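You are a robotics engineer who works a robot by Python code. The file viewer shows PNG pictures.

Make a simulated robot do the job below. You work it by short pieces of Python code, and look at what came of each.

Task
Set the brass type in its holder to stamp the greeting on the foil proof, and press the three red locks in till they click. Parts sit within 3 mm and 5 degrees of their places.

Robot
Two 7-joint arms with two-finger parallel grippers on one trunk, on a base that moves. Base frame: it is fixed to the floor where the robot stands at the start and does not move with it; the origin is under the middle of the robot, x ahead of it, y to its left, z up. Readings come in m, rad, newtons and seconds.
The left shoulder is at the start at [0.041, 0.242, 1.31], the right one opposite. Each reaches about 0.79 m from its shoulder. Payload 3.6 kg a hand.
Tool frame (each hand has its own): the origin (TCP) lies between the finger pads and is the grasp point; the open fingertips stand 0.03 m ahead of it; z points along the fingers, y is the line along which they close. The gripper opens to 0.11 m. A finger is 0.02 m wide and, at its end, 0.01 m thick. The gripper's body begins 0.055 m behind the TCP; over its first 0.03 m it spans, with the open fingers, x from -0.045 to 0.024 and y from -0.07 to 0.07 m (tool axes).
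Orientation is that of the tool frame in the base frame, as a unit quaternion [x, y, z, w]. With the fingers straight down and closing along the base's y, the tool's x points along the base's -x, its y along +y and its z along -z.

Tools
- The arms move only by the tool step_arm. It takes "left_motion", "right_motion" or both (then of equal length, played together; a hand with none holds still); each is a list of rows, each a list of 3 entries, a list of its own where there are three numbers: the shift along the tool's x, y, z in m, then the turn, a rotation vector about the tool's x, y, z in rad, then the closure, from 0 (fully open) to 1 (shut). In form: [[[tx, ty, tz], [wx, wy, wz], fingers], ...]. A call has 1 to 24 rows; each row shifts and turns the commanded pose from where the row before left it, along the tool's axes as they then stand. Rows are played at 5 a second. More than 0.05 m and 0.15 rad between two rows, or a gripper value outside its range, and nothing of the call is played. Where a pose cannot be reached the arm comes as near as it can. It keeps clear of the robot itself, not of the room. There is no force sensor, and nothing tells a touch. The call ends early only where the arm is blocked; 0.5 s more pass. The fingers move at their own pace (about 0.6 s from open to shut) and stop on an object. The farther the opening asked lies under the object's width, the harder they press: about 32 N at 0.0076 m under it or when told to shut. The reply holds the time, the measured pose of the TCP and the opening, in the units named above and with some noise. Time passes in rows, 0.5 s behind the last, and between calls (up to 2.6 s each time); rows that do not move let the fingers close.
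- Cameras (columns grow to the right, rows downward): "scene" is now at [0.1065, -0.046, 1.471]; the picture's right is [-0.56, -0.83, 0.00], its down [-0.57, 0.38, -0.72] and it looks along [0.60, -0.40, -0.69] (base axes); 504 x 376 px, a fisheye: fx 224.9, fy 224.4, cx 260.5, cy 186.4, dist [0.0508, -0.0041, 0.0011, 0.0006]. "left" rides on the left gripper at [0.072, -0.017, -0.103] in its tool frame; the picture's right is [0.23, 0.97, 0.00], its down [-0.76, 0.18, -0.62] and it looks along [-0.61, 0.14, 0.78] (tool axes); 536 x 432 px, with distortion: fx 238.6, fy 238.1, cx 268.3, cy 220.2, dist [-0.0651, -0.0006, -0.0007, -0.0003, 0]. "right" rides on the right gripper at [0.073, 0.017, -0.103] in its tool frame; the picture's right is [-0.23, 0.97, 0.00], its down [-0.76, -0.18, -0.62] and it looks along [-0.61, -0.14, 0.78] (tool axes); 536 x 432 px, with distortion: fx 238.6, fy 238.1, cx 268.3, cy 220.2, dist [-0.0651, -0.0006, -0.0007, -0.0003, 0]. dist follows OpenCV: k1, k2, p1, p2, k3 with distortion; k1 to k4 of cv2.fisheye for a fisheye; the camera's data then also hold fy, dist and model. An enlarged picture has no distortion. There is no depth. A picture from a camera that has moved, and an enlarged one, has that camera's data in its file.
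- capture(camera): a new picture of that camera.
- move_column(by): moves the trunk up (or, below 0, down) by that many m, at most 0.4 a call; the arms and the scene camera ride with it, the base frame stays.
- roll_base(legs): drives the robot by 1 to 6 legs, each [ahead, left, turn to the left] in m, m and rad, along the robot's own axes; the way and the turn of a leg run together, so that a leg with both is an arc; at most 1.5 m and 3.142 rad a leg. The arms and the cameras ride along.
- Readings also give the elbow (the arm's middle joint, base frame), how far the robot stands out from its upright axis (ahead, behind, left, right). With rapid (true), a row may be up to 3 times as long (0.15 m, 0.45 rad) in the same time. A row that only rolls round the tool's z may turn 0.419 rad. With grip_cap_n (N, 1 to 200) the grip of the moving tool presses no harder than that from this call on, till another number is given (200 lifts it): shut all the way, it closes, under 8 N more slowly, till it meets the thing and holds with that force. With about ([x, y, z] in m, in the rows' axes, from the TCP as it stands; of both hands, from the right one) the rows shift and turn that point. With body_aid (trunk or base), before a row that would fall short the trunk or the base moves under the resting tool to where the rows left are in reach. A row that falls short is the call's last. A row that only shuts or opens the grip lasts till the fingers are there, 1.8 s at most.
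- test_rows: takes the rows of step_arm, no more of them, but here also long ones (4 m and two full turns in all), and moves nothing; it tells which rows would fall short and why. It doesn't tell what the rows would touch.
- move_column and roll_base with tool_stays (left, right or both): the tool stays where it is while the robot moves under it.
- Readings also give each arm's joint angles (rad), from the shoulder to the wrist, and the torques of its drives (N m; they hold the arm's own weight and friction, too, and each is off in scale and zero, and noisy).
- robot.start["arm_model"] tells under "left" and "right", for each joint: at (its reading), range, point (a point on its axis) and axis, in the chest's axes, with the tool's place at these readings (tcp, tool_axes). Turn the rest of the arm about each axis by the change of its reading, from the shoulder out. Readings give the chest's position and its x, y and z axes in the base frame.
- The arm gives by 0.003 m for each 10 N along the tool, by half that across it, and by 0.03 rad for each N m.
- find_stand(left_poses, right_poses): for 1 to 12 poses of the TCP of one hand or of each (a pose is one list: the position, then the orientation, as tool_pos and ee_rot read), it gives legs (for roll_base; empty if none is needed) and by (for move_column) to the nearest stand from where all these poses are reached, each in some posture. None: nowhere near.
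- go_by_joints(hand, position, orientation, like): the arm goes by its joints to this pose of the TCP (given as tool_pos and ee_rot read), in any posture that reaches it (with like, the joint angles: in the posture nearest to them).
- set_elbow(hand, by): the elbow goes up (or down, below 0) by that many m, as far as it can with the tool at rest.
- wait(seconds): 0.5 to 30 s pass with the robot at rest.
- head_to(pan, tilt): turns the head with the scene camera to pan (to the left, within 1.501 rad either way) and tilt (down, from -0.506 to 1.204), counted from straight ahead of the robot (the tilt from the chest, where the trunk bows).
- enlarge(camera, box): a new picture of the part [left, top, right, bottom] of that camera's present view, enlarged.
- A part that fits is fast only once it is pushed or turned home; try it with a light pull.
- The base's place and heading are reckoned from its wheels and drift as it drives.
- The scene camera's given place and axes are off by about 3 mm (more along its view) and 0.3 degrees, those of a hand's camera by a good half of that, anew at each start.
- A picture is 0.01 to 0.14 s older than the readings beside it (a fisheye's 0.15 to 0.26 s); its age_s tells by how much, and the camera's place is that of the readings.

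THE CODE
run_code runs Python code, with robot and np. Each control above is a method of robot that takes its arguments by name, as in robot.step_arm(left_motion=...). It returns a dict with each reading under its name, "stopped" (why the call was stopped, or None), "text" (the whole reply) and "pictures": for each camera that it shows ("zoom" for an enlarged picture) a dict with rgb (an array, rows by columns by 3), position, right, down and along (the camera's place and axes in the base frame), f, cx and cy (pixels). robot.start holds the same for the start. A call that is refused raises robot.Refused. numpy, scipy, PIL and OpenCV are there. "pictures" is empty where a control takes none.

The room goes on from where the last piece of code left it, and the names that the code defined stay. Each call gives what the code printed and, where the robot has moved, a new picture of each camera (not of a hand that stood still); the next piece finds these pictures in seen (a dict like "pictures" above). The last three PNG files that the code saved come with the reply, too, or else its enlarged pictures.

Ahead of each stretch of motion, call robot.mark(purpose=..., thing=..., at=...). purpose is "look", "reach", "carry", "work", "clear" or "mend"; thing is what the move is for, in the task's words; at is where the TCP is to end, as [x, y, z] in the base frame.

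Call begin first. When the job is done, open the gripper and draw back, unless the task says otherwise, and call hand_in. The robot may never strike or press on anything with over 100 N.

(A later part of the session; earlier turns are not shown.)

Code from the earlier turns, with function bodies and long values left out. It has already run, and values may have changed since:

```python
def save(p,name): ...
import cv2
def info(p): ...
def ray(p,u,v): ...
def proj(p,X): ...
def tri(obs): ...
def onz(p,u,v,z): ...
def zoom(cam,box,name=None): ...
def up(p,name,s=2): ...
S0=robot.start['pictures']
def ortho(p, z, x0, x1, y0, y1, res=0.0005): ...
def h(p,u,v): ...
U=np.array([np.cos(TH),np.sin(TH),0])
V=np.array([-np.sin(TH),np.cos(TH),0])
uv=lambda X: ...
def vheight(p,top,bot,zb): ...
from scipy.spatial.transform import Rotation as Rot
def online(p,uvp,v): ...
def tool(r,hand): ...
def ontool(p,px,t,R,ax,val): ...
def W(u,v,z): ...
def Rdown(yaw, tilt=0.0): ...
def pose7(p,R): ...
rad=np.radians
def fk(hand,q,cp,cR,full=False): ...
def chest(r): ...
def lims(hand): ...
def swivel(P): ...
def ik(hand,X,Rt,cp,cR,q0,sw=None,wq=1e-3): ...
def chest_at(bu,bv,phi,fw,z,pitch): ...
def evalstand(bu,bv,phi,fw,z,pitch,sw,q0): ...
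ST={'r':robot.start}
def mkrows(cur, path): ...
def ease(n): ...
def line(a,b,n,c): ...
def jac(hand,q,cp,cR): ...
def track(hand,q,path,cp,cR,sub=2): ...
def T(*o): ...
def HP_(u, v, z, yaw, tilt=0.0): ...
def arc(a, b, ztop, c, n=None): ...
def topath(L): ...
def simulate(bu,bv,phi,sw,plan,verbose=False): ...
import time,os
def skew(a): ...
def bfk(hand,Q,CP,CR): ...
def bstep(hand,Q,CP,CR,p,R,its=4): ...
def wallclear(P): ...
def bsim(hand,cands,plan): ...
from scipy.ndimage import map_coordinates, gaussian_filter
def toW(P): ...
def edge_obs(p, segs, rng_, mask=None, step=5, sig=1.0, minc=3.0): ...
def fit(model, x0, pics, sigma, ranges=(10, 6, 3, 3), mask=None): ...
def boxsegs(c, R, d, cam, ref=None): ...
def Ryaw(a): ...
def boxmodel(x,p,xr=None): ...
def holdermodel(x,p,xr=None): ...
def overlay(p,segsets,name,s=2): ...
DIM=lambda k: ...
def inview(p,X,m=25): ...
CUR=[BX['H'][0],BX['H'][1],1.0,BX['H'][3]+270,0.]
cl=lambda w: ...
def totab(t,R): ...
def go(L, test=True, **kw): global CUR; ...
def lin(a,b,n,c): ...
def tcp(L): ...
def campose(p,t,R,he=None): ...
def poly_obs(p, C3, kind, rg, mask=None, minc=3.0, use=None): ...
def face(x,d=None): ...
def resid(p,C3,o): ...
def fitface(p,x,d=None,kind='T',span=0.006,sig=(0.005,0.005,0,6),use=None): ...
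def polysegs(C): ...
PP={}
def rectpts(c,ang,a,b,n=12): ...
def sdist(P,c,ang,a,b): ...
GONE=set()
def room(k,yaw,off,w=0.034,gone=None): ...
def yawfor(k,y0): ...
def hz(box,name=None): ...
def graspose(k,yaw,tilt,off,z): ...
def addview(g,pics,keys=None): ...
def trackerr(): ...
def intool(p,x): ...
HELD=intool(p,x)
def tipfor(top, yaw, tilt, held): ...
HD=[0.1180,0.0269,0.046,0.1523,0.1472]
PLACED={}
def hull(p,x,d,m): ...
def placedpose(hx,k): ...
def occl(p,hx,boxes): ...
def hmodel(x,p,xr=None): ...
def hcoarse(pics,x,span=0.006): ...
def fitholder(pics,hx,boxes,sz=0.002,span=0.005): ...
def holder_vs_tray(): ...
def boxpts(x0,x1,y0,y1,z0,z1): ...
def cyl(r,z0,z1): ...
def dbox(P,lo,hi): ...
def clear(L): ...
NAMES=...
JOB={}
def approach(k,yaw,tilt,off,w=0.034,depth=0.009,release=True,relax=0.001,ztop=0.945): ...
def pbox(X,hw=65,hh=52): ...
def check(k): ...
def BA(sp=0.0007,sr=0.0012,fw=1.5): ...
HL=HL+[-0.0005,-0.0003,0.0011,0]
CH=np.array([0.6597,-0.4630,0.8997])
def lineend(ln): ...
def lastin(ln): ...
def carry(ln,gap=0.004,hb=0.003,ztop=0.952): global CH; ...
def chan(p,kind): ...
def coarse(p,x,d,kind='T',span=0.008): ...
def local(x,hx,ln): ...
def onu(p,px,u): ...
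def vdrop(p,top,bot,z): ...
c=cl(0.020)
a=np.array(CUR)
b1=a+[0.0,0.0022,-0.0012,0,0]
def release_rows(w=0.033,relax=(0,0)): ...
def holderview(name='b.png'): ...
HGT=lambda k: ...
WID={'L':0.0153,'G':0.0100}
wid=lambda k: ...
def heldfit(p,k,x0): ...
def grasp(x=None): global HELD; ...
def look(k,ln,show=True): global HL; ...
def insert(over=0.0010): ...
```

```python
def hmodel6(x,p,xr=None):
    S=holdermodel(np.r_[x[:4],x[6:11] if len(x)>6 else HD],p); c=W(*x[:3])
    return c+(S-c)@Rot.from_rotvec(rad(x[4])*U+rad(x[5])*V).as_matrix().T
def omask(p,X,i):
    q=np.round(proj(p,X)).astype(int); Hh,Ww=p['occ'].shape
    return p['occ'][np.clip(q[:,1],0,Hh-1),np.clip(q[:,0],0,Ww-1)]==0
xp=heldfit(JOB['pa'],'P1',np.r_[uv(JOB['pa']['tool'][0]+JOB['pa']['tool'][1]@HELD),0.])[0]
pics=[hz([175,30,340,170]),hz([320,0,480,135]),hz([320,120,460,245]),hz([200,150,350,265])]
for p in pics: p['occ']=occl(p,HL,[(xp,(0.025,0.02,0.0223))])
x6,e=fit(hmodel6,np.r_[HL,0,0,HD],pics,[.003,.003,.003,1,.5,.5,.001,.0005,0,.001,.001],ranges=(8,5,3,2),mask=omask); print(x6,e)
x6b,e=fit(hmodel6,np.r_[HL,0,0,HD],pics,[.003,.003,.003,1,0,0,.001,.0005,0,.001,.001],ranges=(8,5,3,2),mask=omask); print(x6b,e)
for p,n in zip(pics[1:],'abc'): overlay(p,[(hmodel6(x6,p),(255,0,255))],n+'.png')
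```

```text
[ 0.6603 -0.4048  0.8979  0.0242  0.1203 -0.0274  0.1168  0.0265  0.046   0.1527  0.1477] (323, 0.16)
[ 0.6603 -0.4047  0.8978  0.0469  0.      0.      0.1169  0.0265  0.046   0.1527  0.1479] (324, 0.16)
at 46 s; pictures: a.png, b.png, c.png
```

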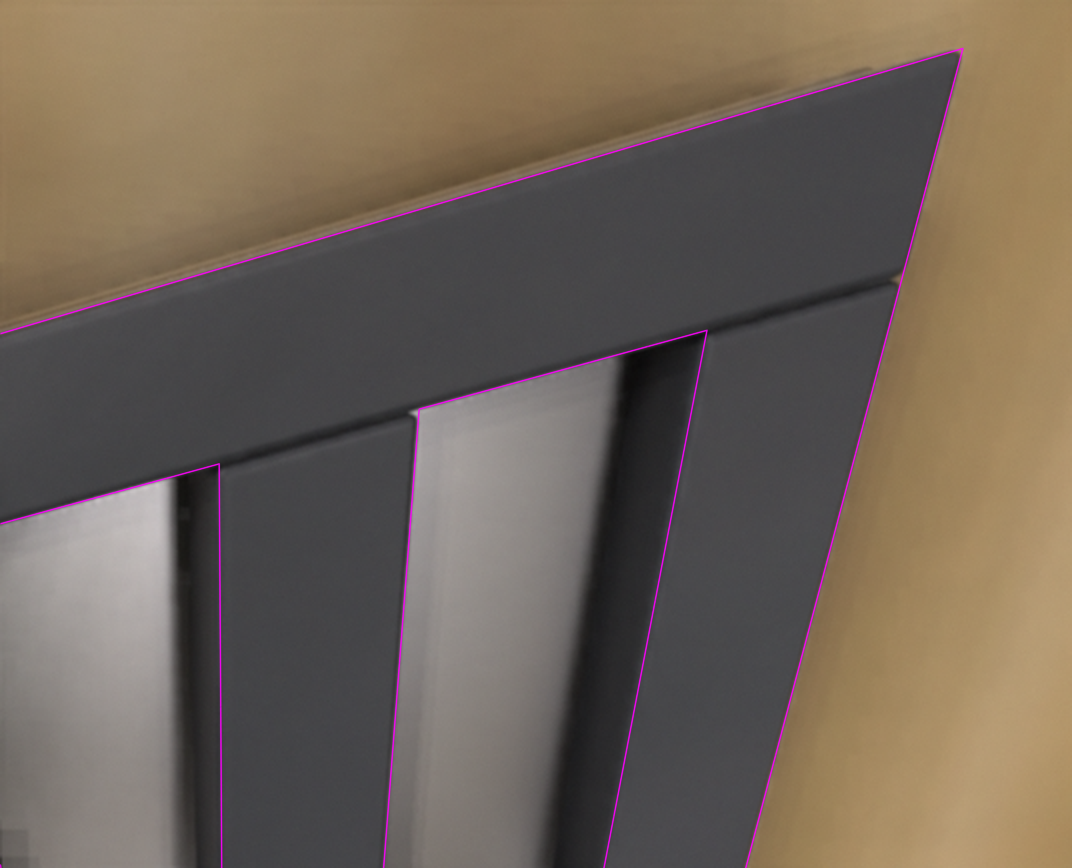

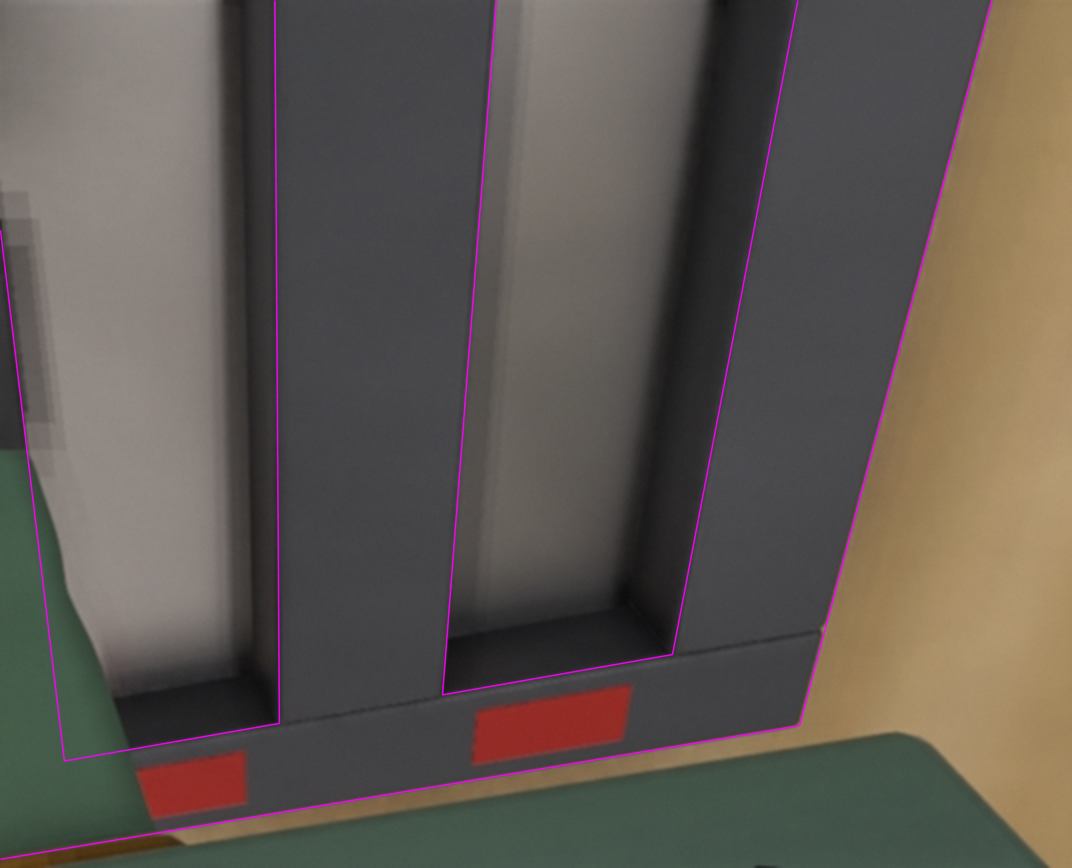

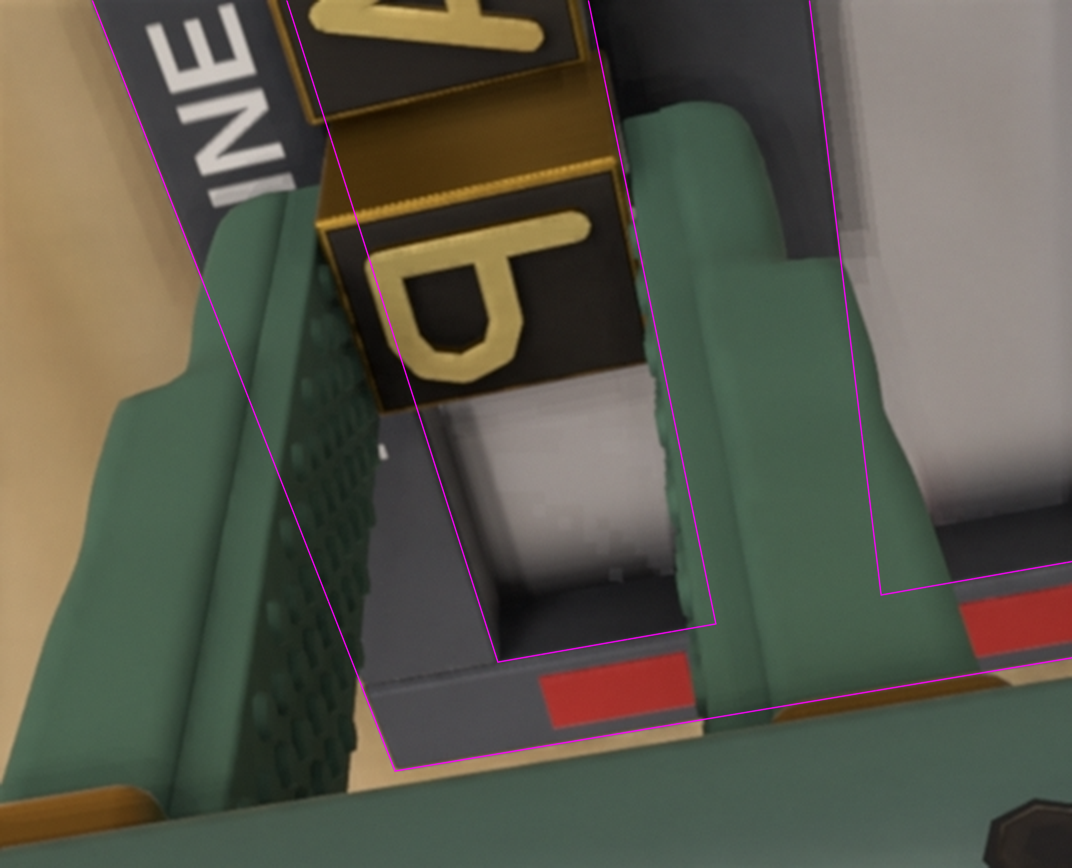

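```python
HD=[0.1168,0.0265,0.046,0.1527,0.1478]; HL=x6b[:4].copy(); CH[1]+=0.0003
def local(x,hx,ln):
    l=Ryaw(hx[3]).T@(W(*x[:3])-W(*hx[:3])); return np.array([l[0]-(1-ln)*0.046,l[1]+HD[0]/2,l[2]])
PLACED['H']=(0,0.0102); PLACED['A1']=(0,0.0301)
m=look('P1',0,False)
m=insert()
```

```text
piece (34, 0.06, None) slip [-0.6 -0.1  0.9] holder [ 0.6604 -0.4048  0.8977  0.0272] (202, 0.18)
  before it: A1 across -0.07 along 29.78 (noted 30.10) yaw 0.0 (40, 0.26, 52)
  across -1.27 along 52.06 (aim 50.00) bottom above rails 3.81 yaw -0.14 torques [7.36, 2.66, 6.79, 0.34, 0.01, -0.1, -0.01]
t=47.6 at [  0.7075  -0.4123   0.9034 270.1444   0.    ] err mm [-0.5  0.5 -0.9] deg [-0.34  0.23 -0.11] w 0.0250 q [1.515, 1.616, -1.658, 1.869, 1.958, -1.557, -0.499]
piece (34, 0.05, None) slip [-0.6 -0.1  0.9] holder [ 0.6607 -0.4047  0.898   0.1026] (172, 0.17)
  before it: A1 across -0.14 along 29.83 (noted 30.10) yaw 0.0 (40, 0.24, 50)
  across 0.19 along 50.84 (aim 50.00) bottom above rails -9.50 yaw -0.04 torques [6.77, 2.19, 6.57, -0.12, -0.3, 0.21, -0.02]
at 48 s; pictures: scene, right, b.png, a.png
```

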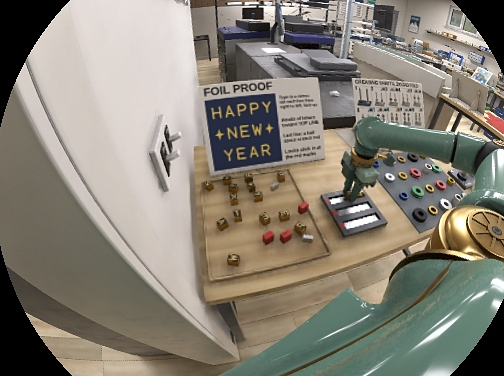

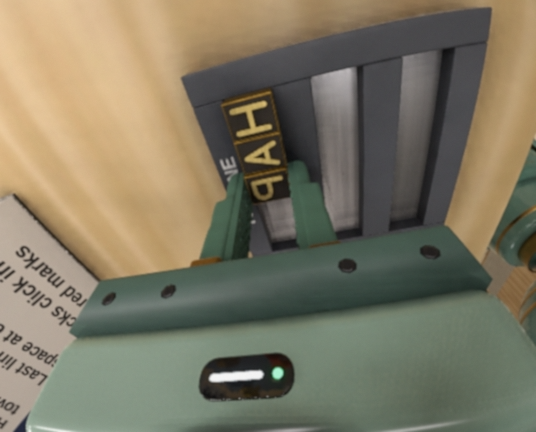

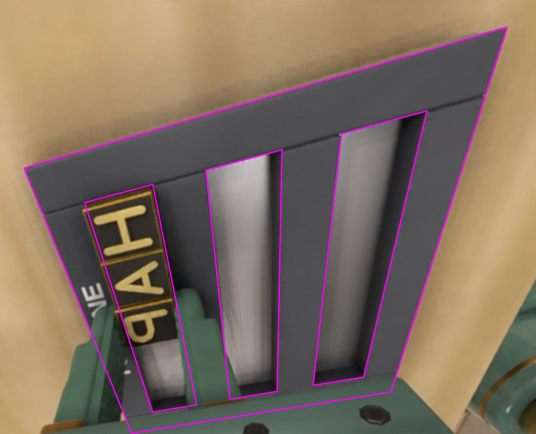

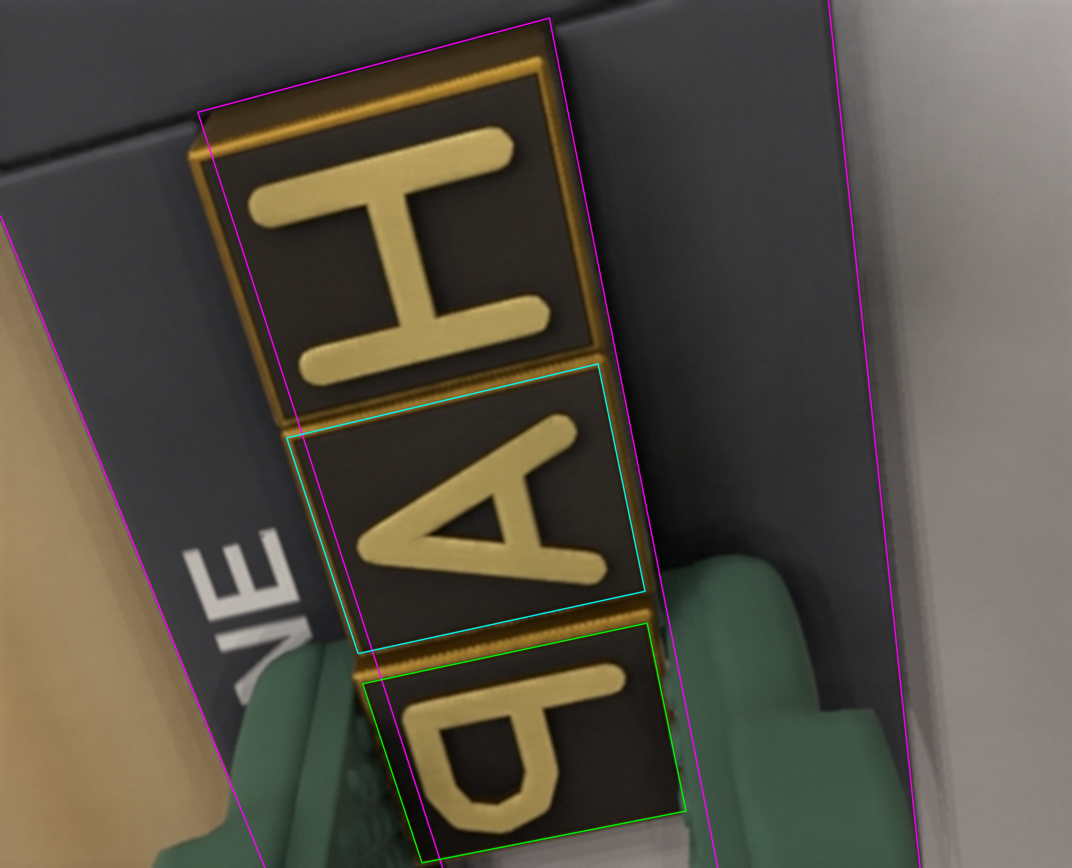

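```python
PLACED['P1']=(0,0.0500)
BD={'G':(0.025,0.0098,0.0195),'L':(0.025,0.0152,0.0277)}
def greenmask(p,d=9):
    I=p['rgb'].astype(int); m=cv2.morphologyEx(((I[...,1]>I[...,0]+8)&(I[...,1]>I[...,2]+2)).astype(np.uint8),cv2.MORPH_OPEN,np.ones((3,3))); return m
def fitbox(p,k,x0,held=False,span=None,sz=0.0,toponly=False):
    d=BD[k[0]]; x=np.r_[x0[:4],d]; span=span or (0.003 if held else 0.006)
    mod=(lambda x,p,xr=None:boxmodel(x,p,xr)[:4]) if toponly else boxmodel
    S=mod(x,p); ts=np.linspace(0.05,0.95,10)[:,None,None]; P=(S[:,0]+ts*(S[:,1]-S[:,0])).reshape(-1,3)
    g=gaussian_filter(np.sqrt(p['rgb'].astype(float)*255),(1.5,1.5,0)); G=np.minimum(np.sqrt((np.gradient(g,axis=0)**2+np.gradient(g,axis=1)**2).sum(2)),4)
    gm=greenmask(p); G=G*(1-cv2.erode(gm,np.ones((9,9))))
    D=np.array([(a,b) for a in np.arange(-span,span+1e-6,0.00025) for b in np.arange(-span,span+1e-6,0.00025)]); DW=D[:,:1]*U+D[:,1:]*V
    q=proj(p,(P[None]+DW[:,None]).reshape(-1,3)); sc=map_coordinates(G,[q[:,1],q[:,0]],order=1).reshape(len(D),-1).sum(1); x[:2]+=D[np.argmax(sc)]
    p['occ']=cv2.dilate(gm,np.ones((5,5)))
    x,e=fit(mod,x,[p],[.002,.002,sz,3,0,0,0],ranges=(5,3,2),mask=omask); return x[:4],e
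x=approach('G2',335,0,0.003,depth=0.007,relax=(0,0.0005))
ph=holderview()
```

```text
room (np.float64(7.1), 'P2') clear [213 194 180]
t=48.1 at [  0.7075  -0.4123   0.9039 270.1444   0.    ] err mm [-0.1  0.6 -1.5] deg [ 0.07  0.23 -0.11] w 0.0340 q [1.513, 1.614, -1.658, 1.869, 1.958, -1.557, -0.508]
t=51.0 at [  0.6042  -0.2355   0.9165 335.3163   0.    ] err mm [ 1.4  1.7 -0.1] deg [-0.36  0.18 -0.18] w 0.0340 q [1.562, 1.358, -1.716, 2.398, 1.861, -1.688, -0.787]
G2 seen [ 0.6058 -0.2361  0.9007 62.9636] (93, 0.74) shift [-1.0913  0.7014  0.     -2.3527]
at 51 s; pictures: scene, right, a.png, b.png
```

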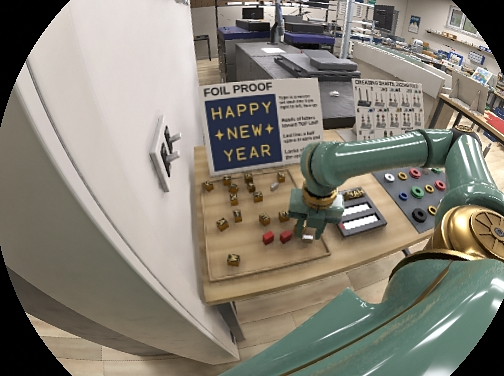

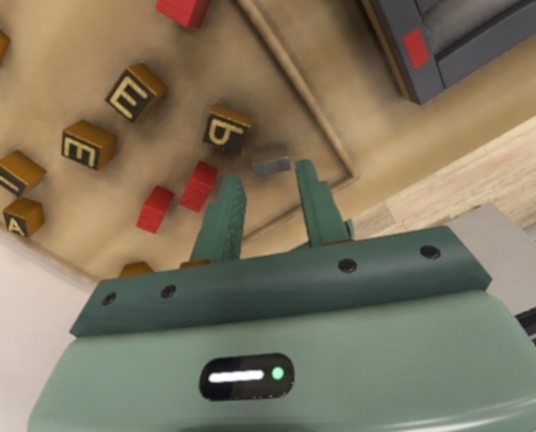

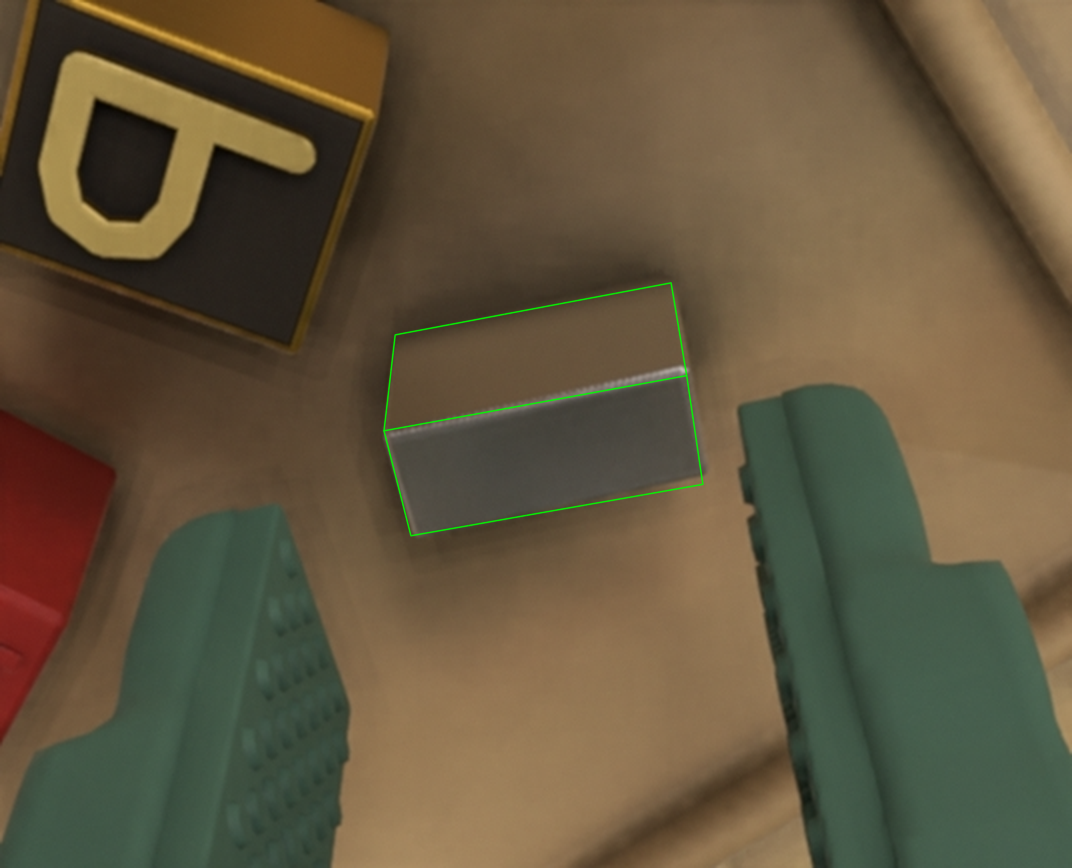

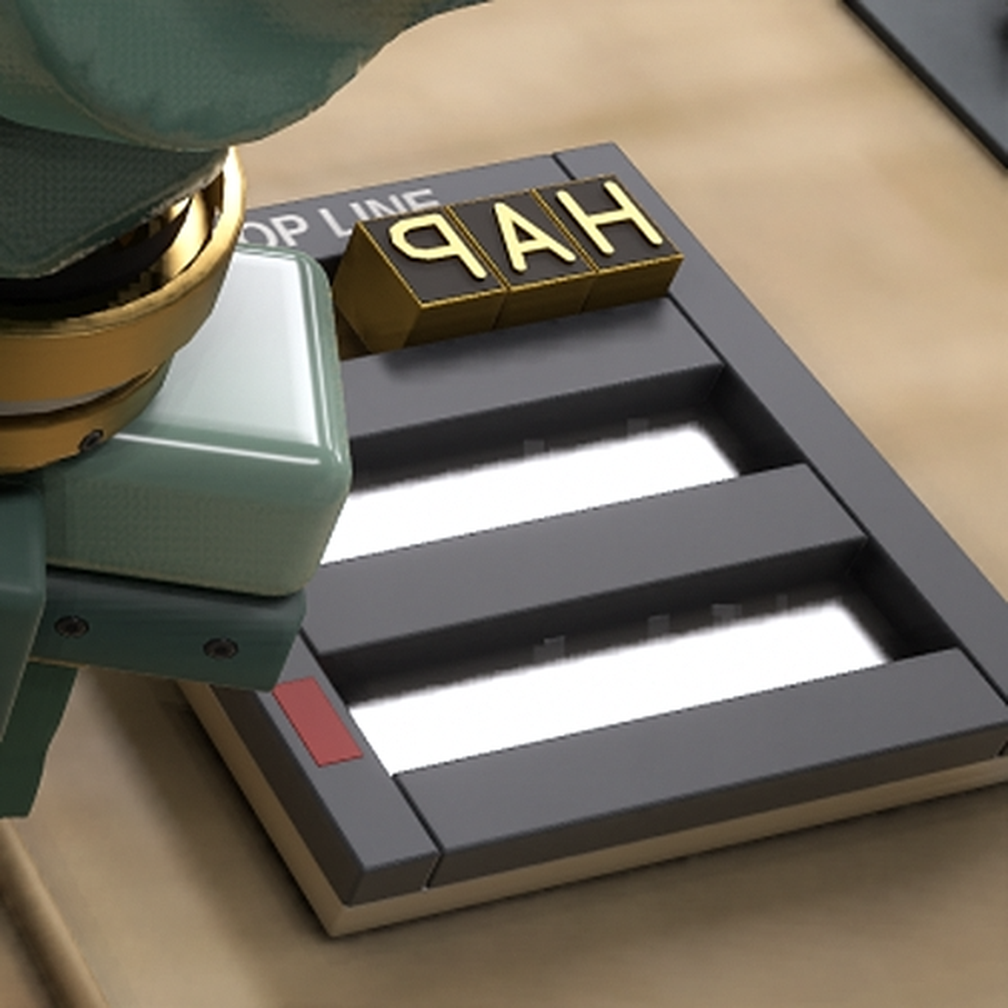

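```python
def fitbox(p,k,x0,held=False,span=None,sz=0.0,toponly=True,syaw=None):
    d=np.array(BD[k[0]])-([0.0004,0.0004,0] if toponly else 0); x=np.r_[x0[:4],d]; span=span or (0.003 if held else 0.006)
    if held: x[3]=totab(*p['tool'])[3]+90
    mod=(lambda x,p,xr=None:boxmodel(x,p,xr)[:4]) if toponly else boxmodel
    S=mod(x,p); ts=np.linspace(0.05,0.95,14)[:,None,None]; P=(S[:,0]+ts*(S[:,1]-S[:,0])).reshape(-1,3)
    g=gaussian_filter(np.sqrt(p['rgb'].astype(float)*255),(1.5,1.5,0)); G=np.minimum(np.sqrt((np.gradient(g,axis=0)**2+np.gradient(g,axis=1)**2).sum(2)),4)
    gm=greenmask(p); G=G*(1-cv2.erode(gm,np.ones((9,9))))
    D=np.array([(a,b) for a in np.arange(-span,span+1e-6,0.00025) for b in np.arange(-span,span+1e-6,0.00025)]); DW=D[:,:1]*U+D[:,1:]*V
    q=proj(p,(P[None]+DW[:,None]).reshape(-1,3)); sc=map_coordinates(G,[q[:,1],q[:,0]],order=1).reshape(len(D),-1).sum(1); x[:2]+=D[np.argmax(sc)]
    p['occ']=cv2.dilate(gm,np.ones((3,3)))
    x,e=fit(mod,x,[p],[.002,.002,sz,syaw or (0.1 if held else 0.5),0,0,0],ranges=(3,2,2),mask=omask); return x[:4],e
p=JOB['p']; x,e=fitbox(p,'G2',PP['G2']); print(x,e)
y,o,e=fitface(p,PP['P2'],span=0.004); print('P2',y,e,(y-PP['P2'])*1e3)
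overlay(p,[(boxmodel(np.r_[x,BD['G']],p),(0,255,0))],'a.png')
JOB['x']=x; ok=grasp(); print(ok); overlay(JOB['pg'],[(boxmodel(np.r_[uv(JOB['pg']['tool'][0]+JOB['pg']['tool'][1]@HELD),x[3],BD['G']],JOB['pg']),(0,255,0))],'c.png')
```

```text
[ 0.6058 -0.2358  0.9007 65.1228] (64, 0.46)
P2 [ 0.6416 -0.2288  0.9037 30.5511] (33, 0.06, 46) [  -1.2598    0.1428    0.     -610.9571]
t=52.6 at [  0.6024  -0.2354   0.8938 335.1228   0.    ] err mm [ 1.1 -0.4  0.3] deg [-0.31 -0.29 -0.14] w 0.0244 q [1.496, 1.344, -1.737, 2.381, 1.752, -1.627, -0.798]
held [ 1.3392  0.3669 23.3994] (59, 0.31) z by size 0.9007
True
at 53 s; pictures: scene, right, a.png, c.png
```

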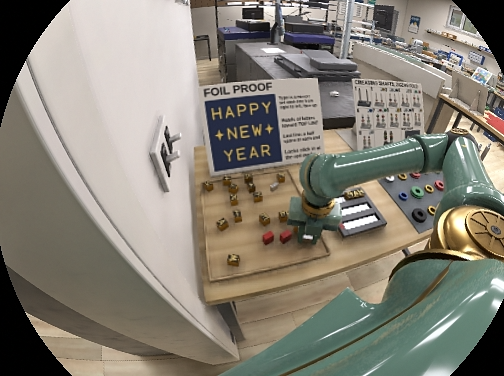

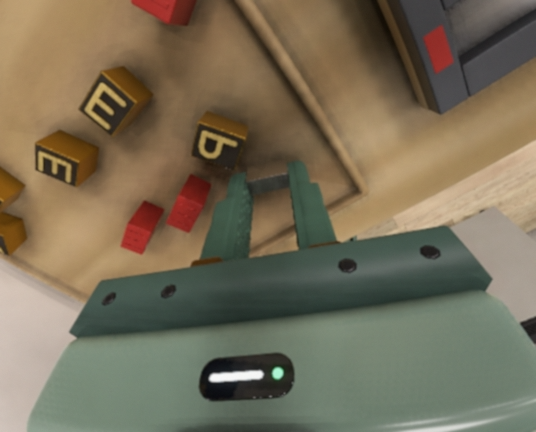

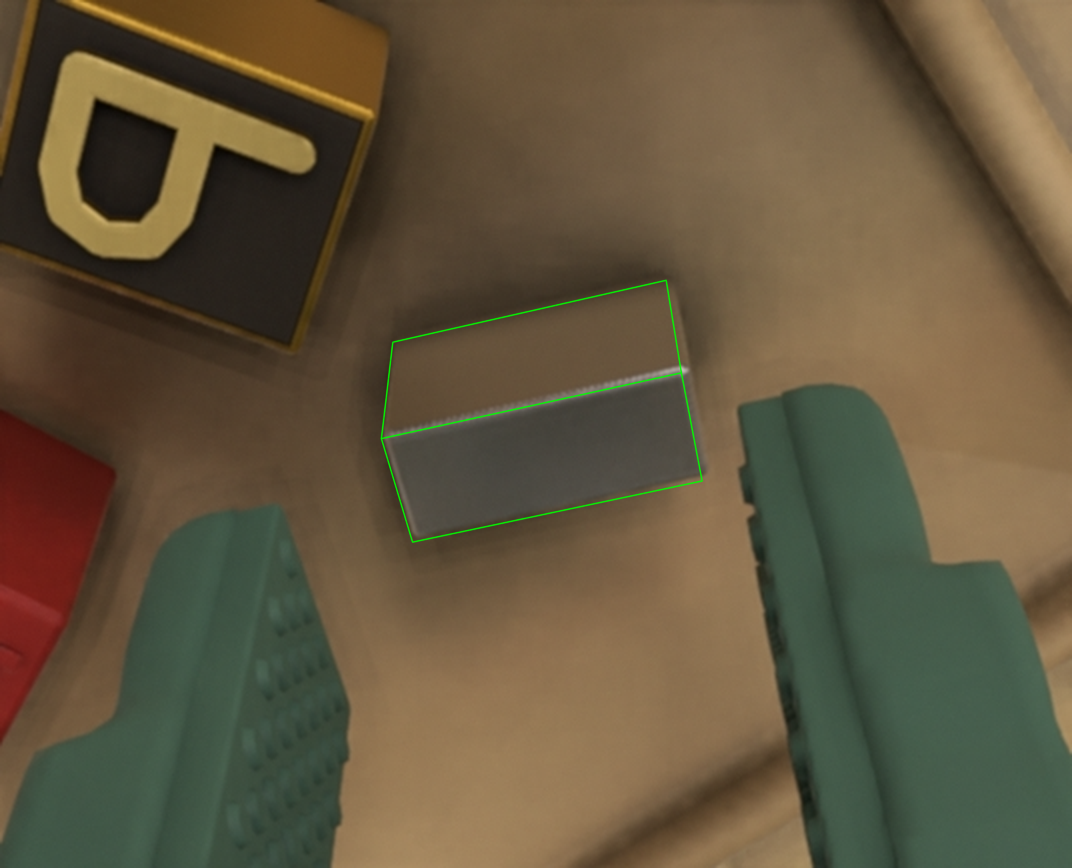

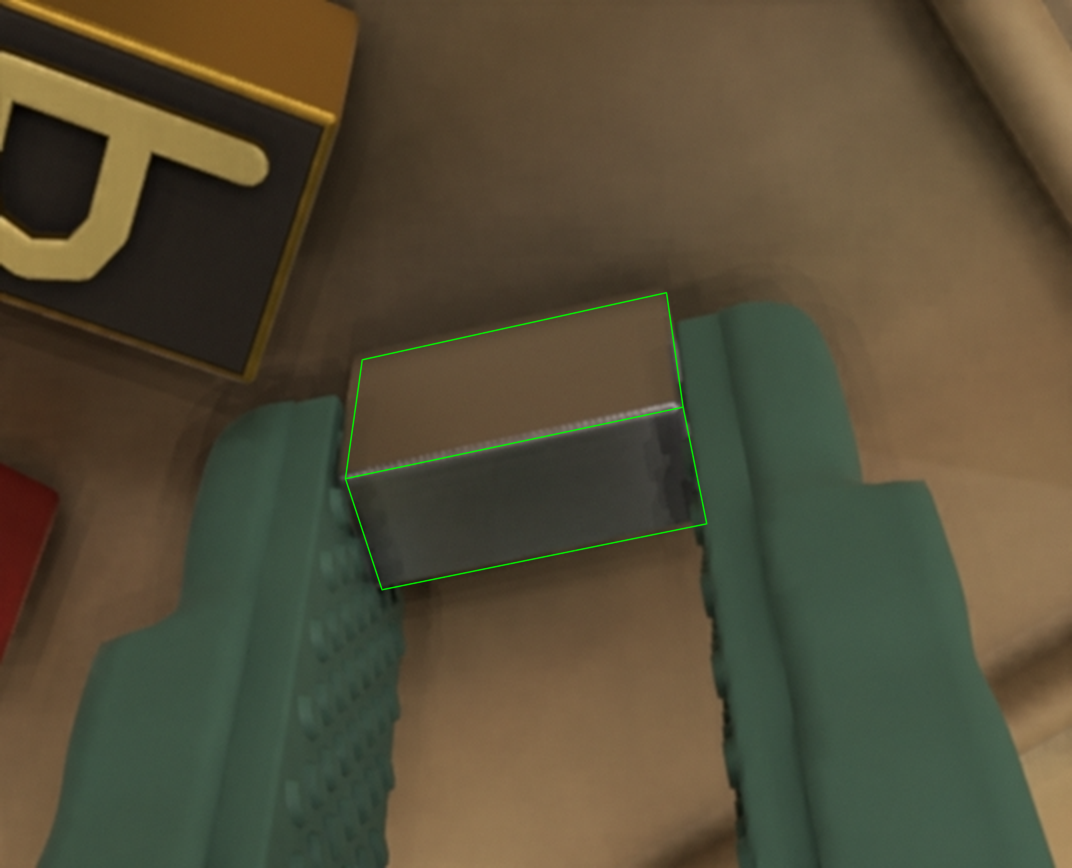

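```python
HELD=np.array([0.0016,0.00015,HELD[2]])
_hf=heldfit
def heldfit(p,k,x0):
    if k[0] in 'LG' and k in GONE:
        x=np.r_[x0[:3],(totab(*p['tool'])[3]+90+90)%180-90]; return x,'as gripped',[(boxmodel(np.r_[x,BD[k[0]]],p),(0,255,0))]
    return _hf(p,k,x0)
def insert(over=0.0020,last=0.0008):
    k=JOB['k']; ln=JOB['ln']; m=JOB['m']; a=np.array(CUR); c=cl(0.020); aim=lineend(ln)+wid(k)/2
    dy=-np.clip(m['dy'],-2,2)
    at=lambda s,hb:tuple(a+[-m['du'],s-m['s'],hb-m['hb'],dy,0])+(c,)
    s1=max(min(m['s'],aim+0.004),aim+0.0025)
    L=[at(s1,min(m['hb'],0.0018))]+([at(s1,0.0005)] if abs(m['du'])>0.0009 else [])+[at(aim+0.002,-0.005),at(aim-over,-0.008),at(aim-over,-0.0085),at(aim-last,-0.0108)]
    robot.mark(purpose='carry',thing=NAMES[k[0]],at=tcp(L[-1])); go(L)
    return look(k,ln)
m=carry(2,hb=0.004)
```

```text
t=55.6 at [  0.6149  -0.4529   0.9176 270.       0.    ] err mm [ 0.   1.6 -0.5] deg [-0.36  0.02  0.16] w 0.0244 q [1.621, 1.951, -1.768, 2.136, 1.916, -1.583, -0.553]
piece as gripped slip [-0.  0. -0.] holder [ 0.6616 -0.4033  0.8975 -0.0048] (102, 0.34)
  across -0.82 along 8.79 (aim 5.20) bottom above rails 6.70 yaw -0.36 torques [2.3, 0.7, 6.08, 0.78, -0.02, -0.05, -0.01]
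  CH error [ 0.8  0.4 -2.7]
at 56 s; pictures: scene, right, b.png, a.png
```

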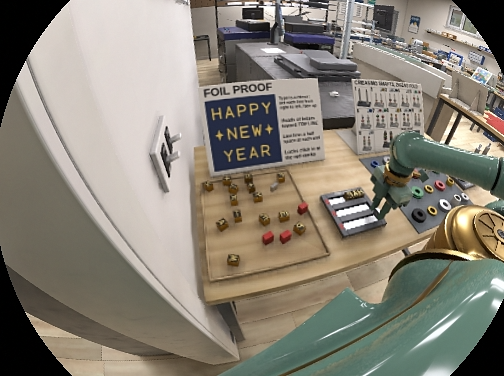

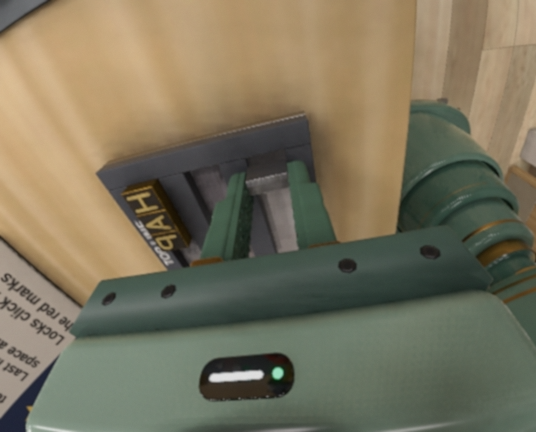

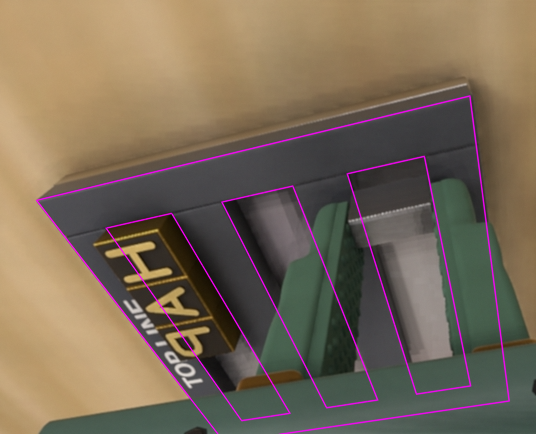

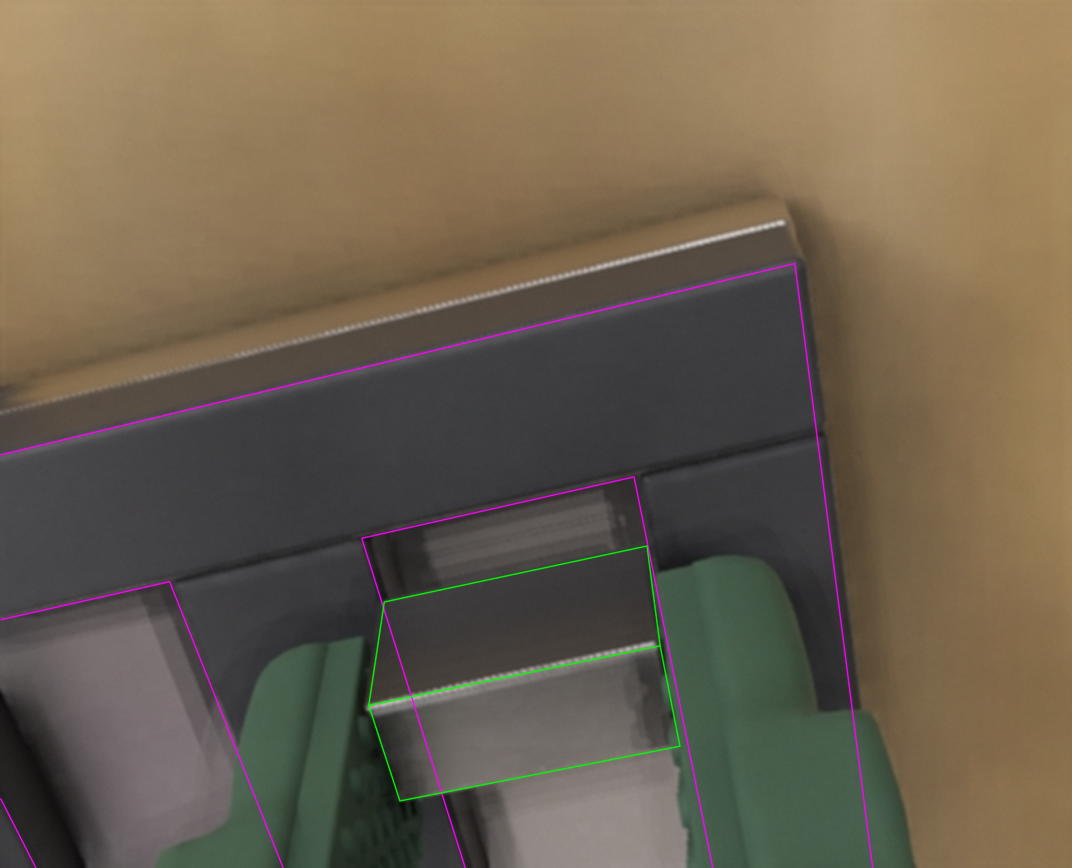

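```python
def fitholder(pics,hx,boxes,sz=0.002,span=0.005):
    for p in pics: p['occ']=occl(p,hx,boxes)
    best=None
    for dz in ((-0.0015,0,0.0015) if sz else (0,)):
        x=np.array(hx[:4],float); x[2]=(0.8985 if sz else x[2])+dz; x[3]=0.
        x=hcoarse(pics,x,span)
        x,e=fit(hmodel,x,pics,[.003,.003,sz,0.5],ranges=(6,3,2),mask=omask)
        sc=0
        for p in pics:
            S=hmodel(x,p); o=edge_obs(p,S,2,lambda X,i:omask(p,X,i))
            sc+=sum(abs((proj(p,S[i,0]+t*(S[i,1]-S[i,0]))[0]-c)@n)<0.8 for i,t,c,n,w in o)
        if best is None or sc>best[0]: best=(sc,x,e)
    return best[1],(int(best[0]),)+best[2]
def look(k,ln,show=True):
    global HL
    pa=hz([200,85,340,205]); t,R=pa['tool']
    pp=campose(dict(S0['right']),t,R); C=proj(pp,hmodel(HL,pp)[-4:,0]); 
    pc=hz([max(C[:,0].min()-20,0),max(C[:,1].min()-15,0),min(C[:,0].max()+20,536),265])
    pd=hz([195,130,365,260])
    x,e,sets=heldfit(pa,k,np.r_[uv(t+R@HELD),0.])
    hx,eh=fitholder([pc,pd],HL,[(x,(0.025,wid(k),HGT(k)))],span=0.004); HL=hx
    du,s,zz=local(x,hx,ln); pv=lastin(ln); sp=None
    print('piece',e,'slip',np.round((intool(pa,x)-HELD)*1e3,1),'holder',hx,eh)
    if pv and pv[0] not in 'LG':
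        y,o,e2=fitface(pa,placedpose(hx,pv),kind='R',span=0.004); sets.append((polysegs(face(y)),(0,255,255))); l=local(y,hx,ln); sp=l[1]
        print('  before it:',pv,'across %.2f along %.2f (noted %.2f) yaw %.1f'%(l[0]*1e3,l[1]*1e3,PLACED[pv][1]*1e3,y[3]-hx[3]),e2)
    print('  across %.2f along %.2f (aim %.2f) bottom above rails %.2f yaw %.2f'%(du*1e3,s*1e3,(lineend(ln)+wid(k)/2)*1e3,(zz-HGT(k))*1e3,x[3]-hx[3]),'torques',ST['r']['right_joint torques'])
    if show: overlay(pc,[(hmodel(hx,pc),(255,0,255))],'b.png',1); overlay(pa,[(hmodel(hx,pa),(255,0,255))]+sets,'a.png')
    JOB['m']=dict(du=du,s=s,hb=zz-HGT(k),dy=x[3]-hx[3],sp=sp); JOB['pa']=pa; return JOB['m']
t0=time.time(); m=look('G2',2); print(time.time()-t0)
```

```text
piece as gripped slip [-0.  0. -0.] holder [ 0.6615 -0.4026  0.8975  0.1506] (136, 161, 0.12)
  across -0.94 along 8.17 (aim 5.20) bottom above rails 6.68 yaw -0.51 torques [2.3, 0.7, 6.08, 0.78, -0.02, -0.05, -0.01]
5.701035737991333
at 56 s; pictures: b.png, a.png
```

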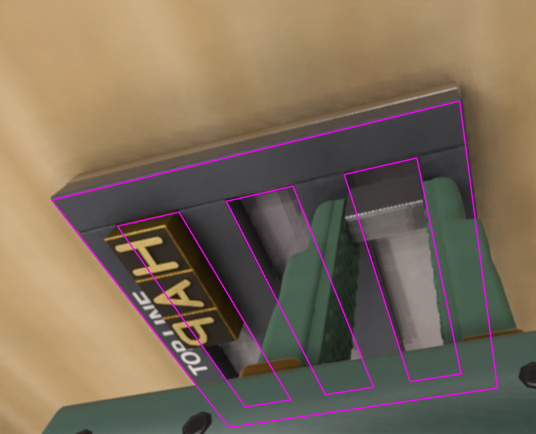

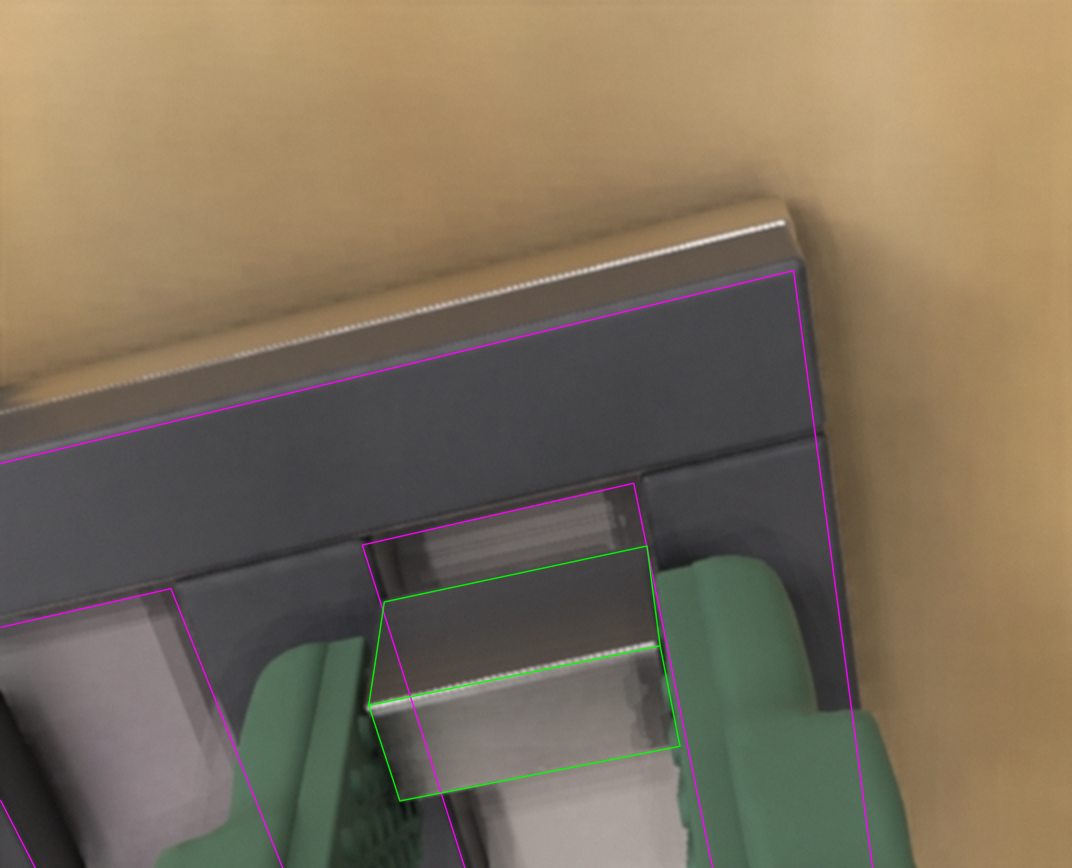

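```python
pa=JOB['pa']; pe=hz([90,105,250,240]); pf=hz([225,105,335,195])
def perseg(p,x,rg=8):
    p['occ']=occl(p,x,[(np.r_[uv(p['tool'][0]+p['tool'][1]@HELD),0],(0.025,wid(JOB['k']),HGT(JOB['k'])))]); S=hmodel(x,p); o=edge_obs(p,S,rg,lambda X,i:omask(p,X,i)); out={}
    for i,t,c,n,w in o: out.setdefault(i,[]).append(round(float((c-proj(p,S[i,0]+t*(S[i,1]-S[i,0]))[0])@n),1))
    return out
print(perseg(pe,HL)); print(perseg(pf,HL))
overlay(pe,[(hmodel(HL,pe),(255,0,255))],'a.png'); overlay(pf,[(hmodel(HL,pf),(255,0,255))],'b.png')
```

```text
{4: [-0.1, 0.0, -0.2, -0.1, -0.1, -0.1, -0.2, 0.1, -0.0, -0.2, -0.2, 3.1, -0.2, -0.4, 3.4, 3.5, 3.5, 3.4, 3.6, 3.6, 3.5, 3.6], 5: [0.3, 0.5, 0.7, 0.5, 0.6, 0.5, 0.7, 0.5, 0.4], 7: [1.8], 12: [0.1, 0.3, 0.2, 0.4, 0.6, 0.6, 0.6, 0.6, 3.9, 3.7, 0.6, 0.5, 0.5, 3.7, 3.7, 0.4, 0.4, 0.4, 0.4, 0.4], 13: [0.1, 0.1, 0.1, 0.1, -0.0, 0.0, 0.0, 0.1, 0.1, 0.1]}
{8: [1.8, 1.8, 1.7, 1.8, 1.9, 1.8, 1.8, 1.8, 1.9, 1.9, 1.9, 1.8, 1.9, 1.9, 1.8, 1.8, 5.1, 5.0, 5.2, 5.2, 5.2, 5.1, 4.9, 5.3], 12: [-0.4, -0.2, 0.3, 0.2, 0.5, 0.6, 0.9], 15: [6.1, 6.2, 6.4, 6.6, 6.9, 6.9]}
at 56 s; pictures: a.png, b.png
```

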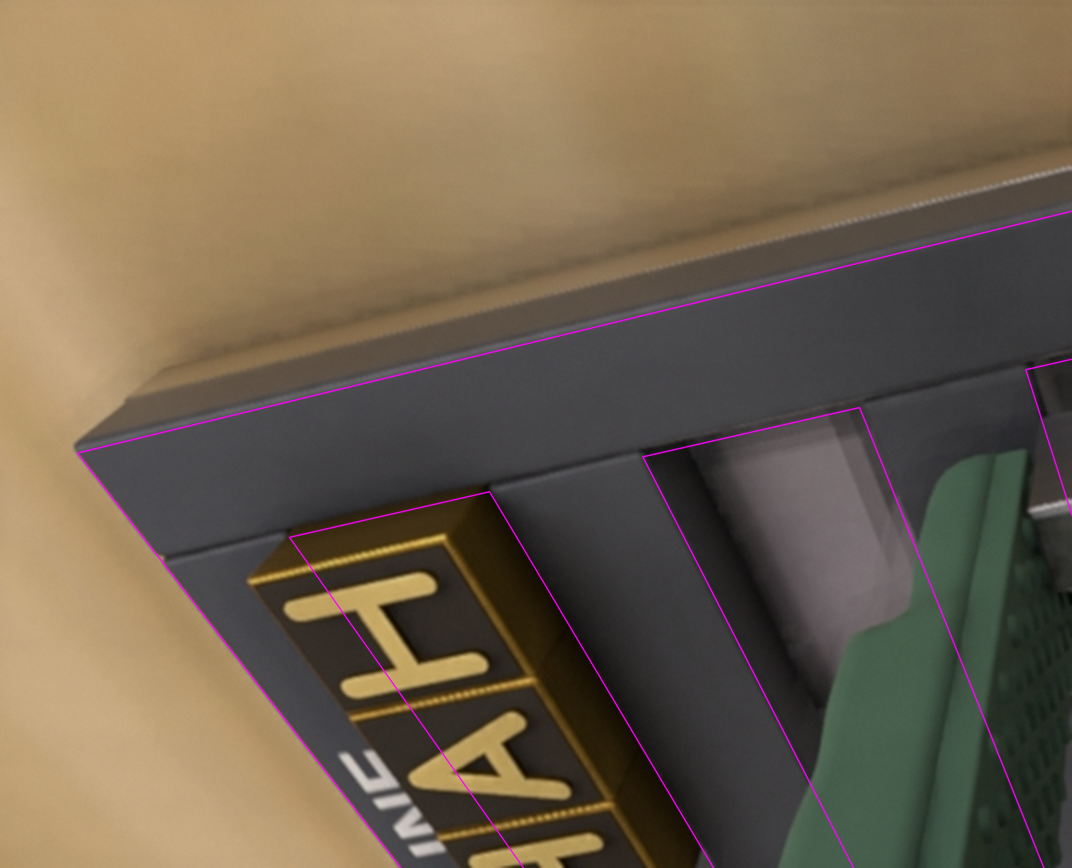

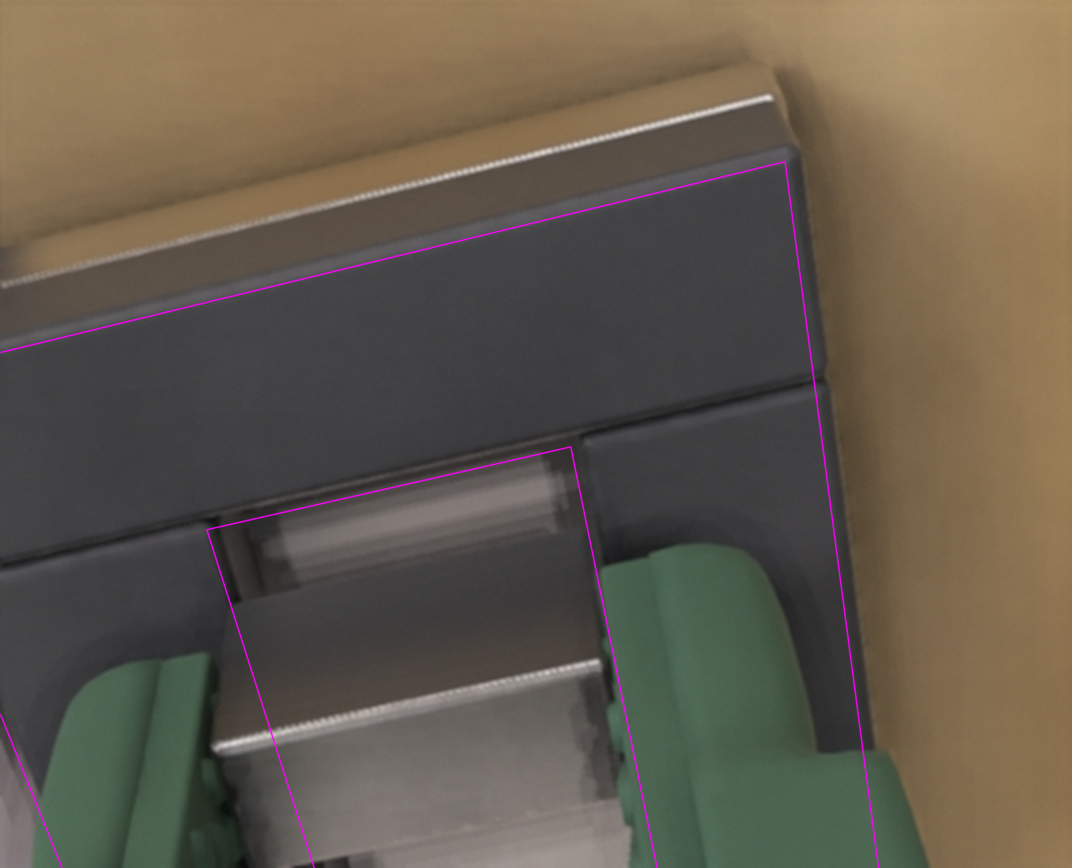

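```python
def hsplit(x,p,xr=None):
    S=hmodel(x,p); out=[]
    for i,(a,b) in enumerate(S):
        n=9 if i in(13,15) else 3 if i in(1,3,5,7,9,11) else 1
        out+=[(a+(b-a)*j/n,a+(b-a)*(j+1)/n) for j in range(n)]
    return np.array(out)
def fitholder(pics,hx,boxes,sz=0.002,span=0.005):
    for p in pics: p['occ']=occl(p,hx,boxes)
    best=None
    for dz in ((-0.0012,0.0012) if sz else (0,)):
        x=np.array(hx[:4],float); x[2]=(0.8985 if sz else x[2])+dz; x[3]=0.
        x=hcoarse(pics,x,span)
        x,e=fit(hsplit,x,pics,[.003,.003,sz,0.5],ranges=(7,4,2.5),mask=omask)
        sc=0
        for p in pics:
            S=hsplit(x,p); o=edge_obs(p,S,2,lambda X,i:omask(p,X,i))
            sc+=sum(abs((proj(p,S[i,0]+t*(S[i,1]-S[i,0]))[0]-c)@n)<0.8 for i,t,c,n,w in o)
        if best is None or sc>best[0]: best=(sc,x,e)
    return best[1],(int(best[0]),)+best[2]
m=look('G2',2); print(perseg(pe,HL)); print(perseg(pf,HL))
```

```text
piece as gripped slip [-0.  0. -0.] holder [ 0.6611 -0.4032  0.8985 -0.2591] (195, 293, 0.61)
  across -0.13 along 8.47 (aim 5.20) bottom above rails 5.73 yaw -0.10 torques [2.3, 0.7, 6.08, 0.78, -0.02, -0.05, -0.01]
{4: [-0.8, -0.7, -0.9, -0.9, -0.9, -1.0, -1.0, -1.0, -0.8, -1.1, -1.2, -1.2, 2.1, -1.4, 2.2, 2.4, 2.3, 2.2, 2.3, 2.3, 2.3, 2.2], 5: [1.3, 1.5, 1.6, 1.2, 1.2, 1.0, 1.1, 0.8, 0.6], 7: [-0.0], 12: [-0.1, -0.2, -0.6, -0.3, -0.4, -0.7, -0.7, 2.4, 2.2, 1.9, 1.8, 1.6, 1.5, 1.2, 1.0, 0.9, -2.6, -2.7, 0.2, 0.1], 13: [0.1, -0.1, -0.3, -0.4, -0.4, -0.5, -0.6, -0.9, -0.8, -1.0]}
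{8: [2.8, 2.9, 2.9, 2.7, 2.7, 2.7, 2.7, 2.6, 2.6, 2.6, 2.6, 2.5, 2.4, 2.5, 2.4, 2.3, 2.3, 2.2, 2.2, 5.5, 5.5, 5.4, 5.2, 5.1], 12: [0.1, 0.0, 0.2, 0.2, 0.1, -0.1, -0.2], 15: [0.9, 0.9, 0.6, 0.4, 0.2, -0.0]}
at 56 s; pictures: b.png, a.png
```

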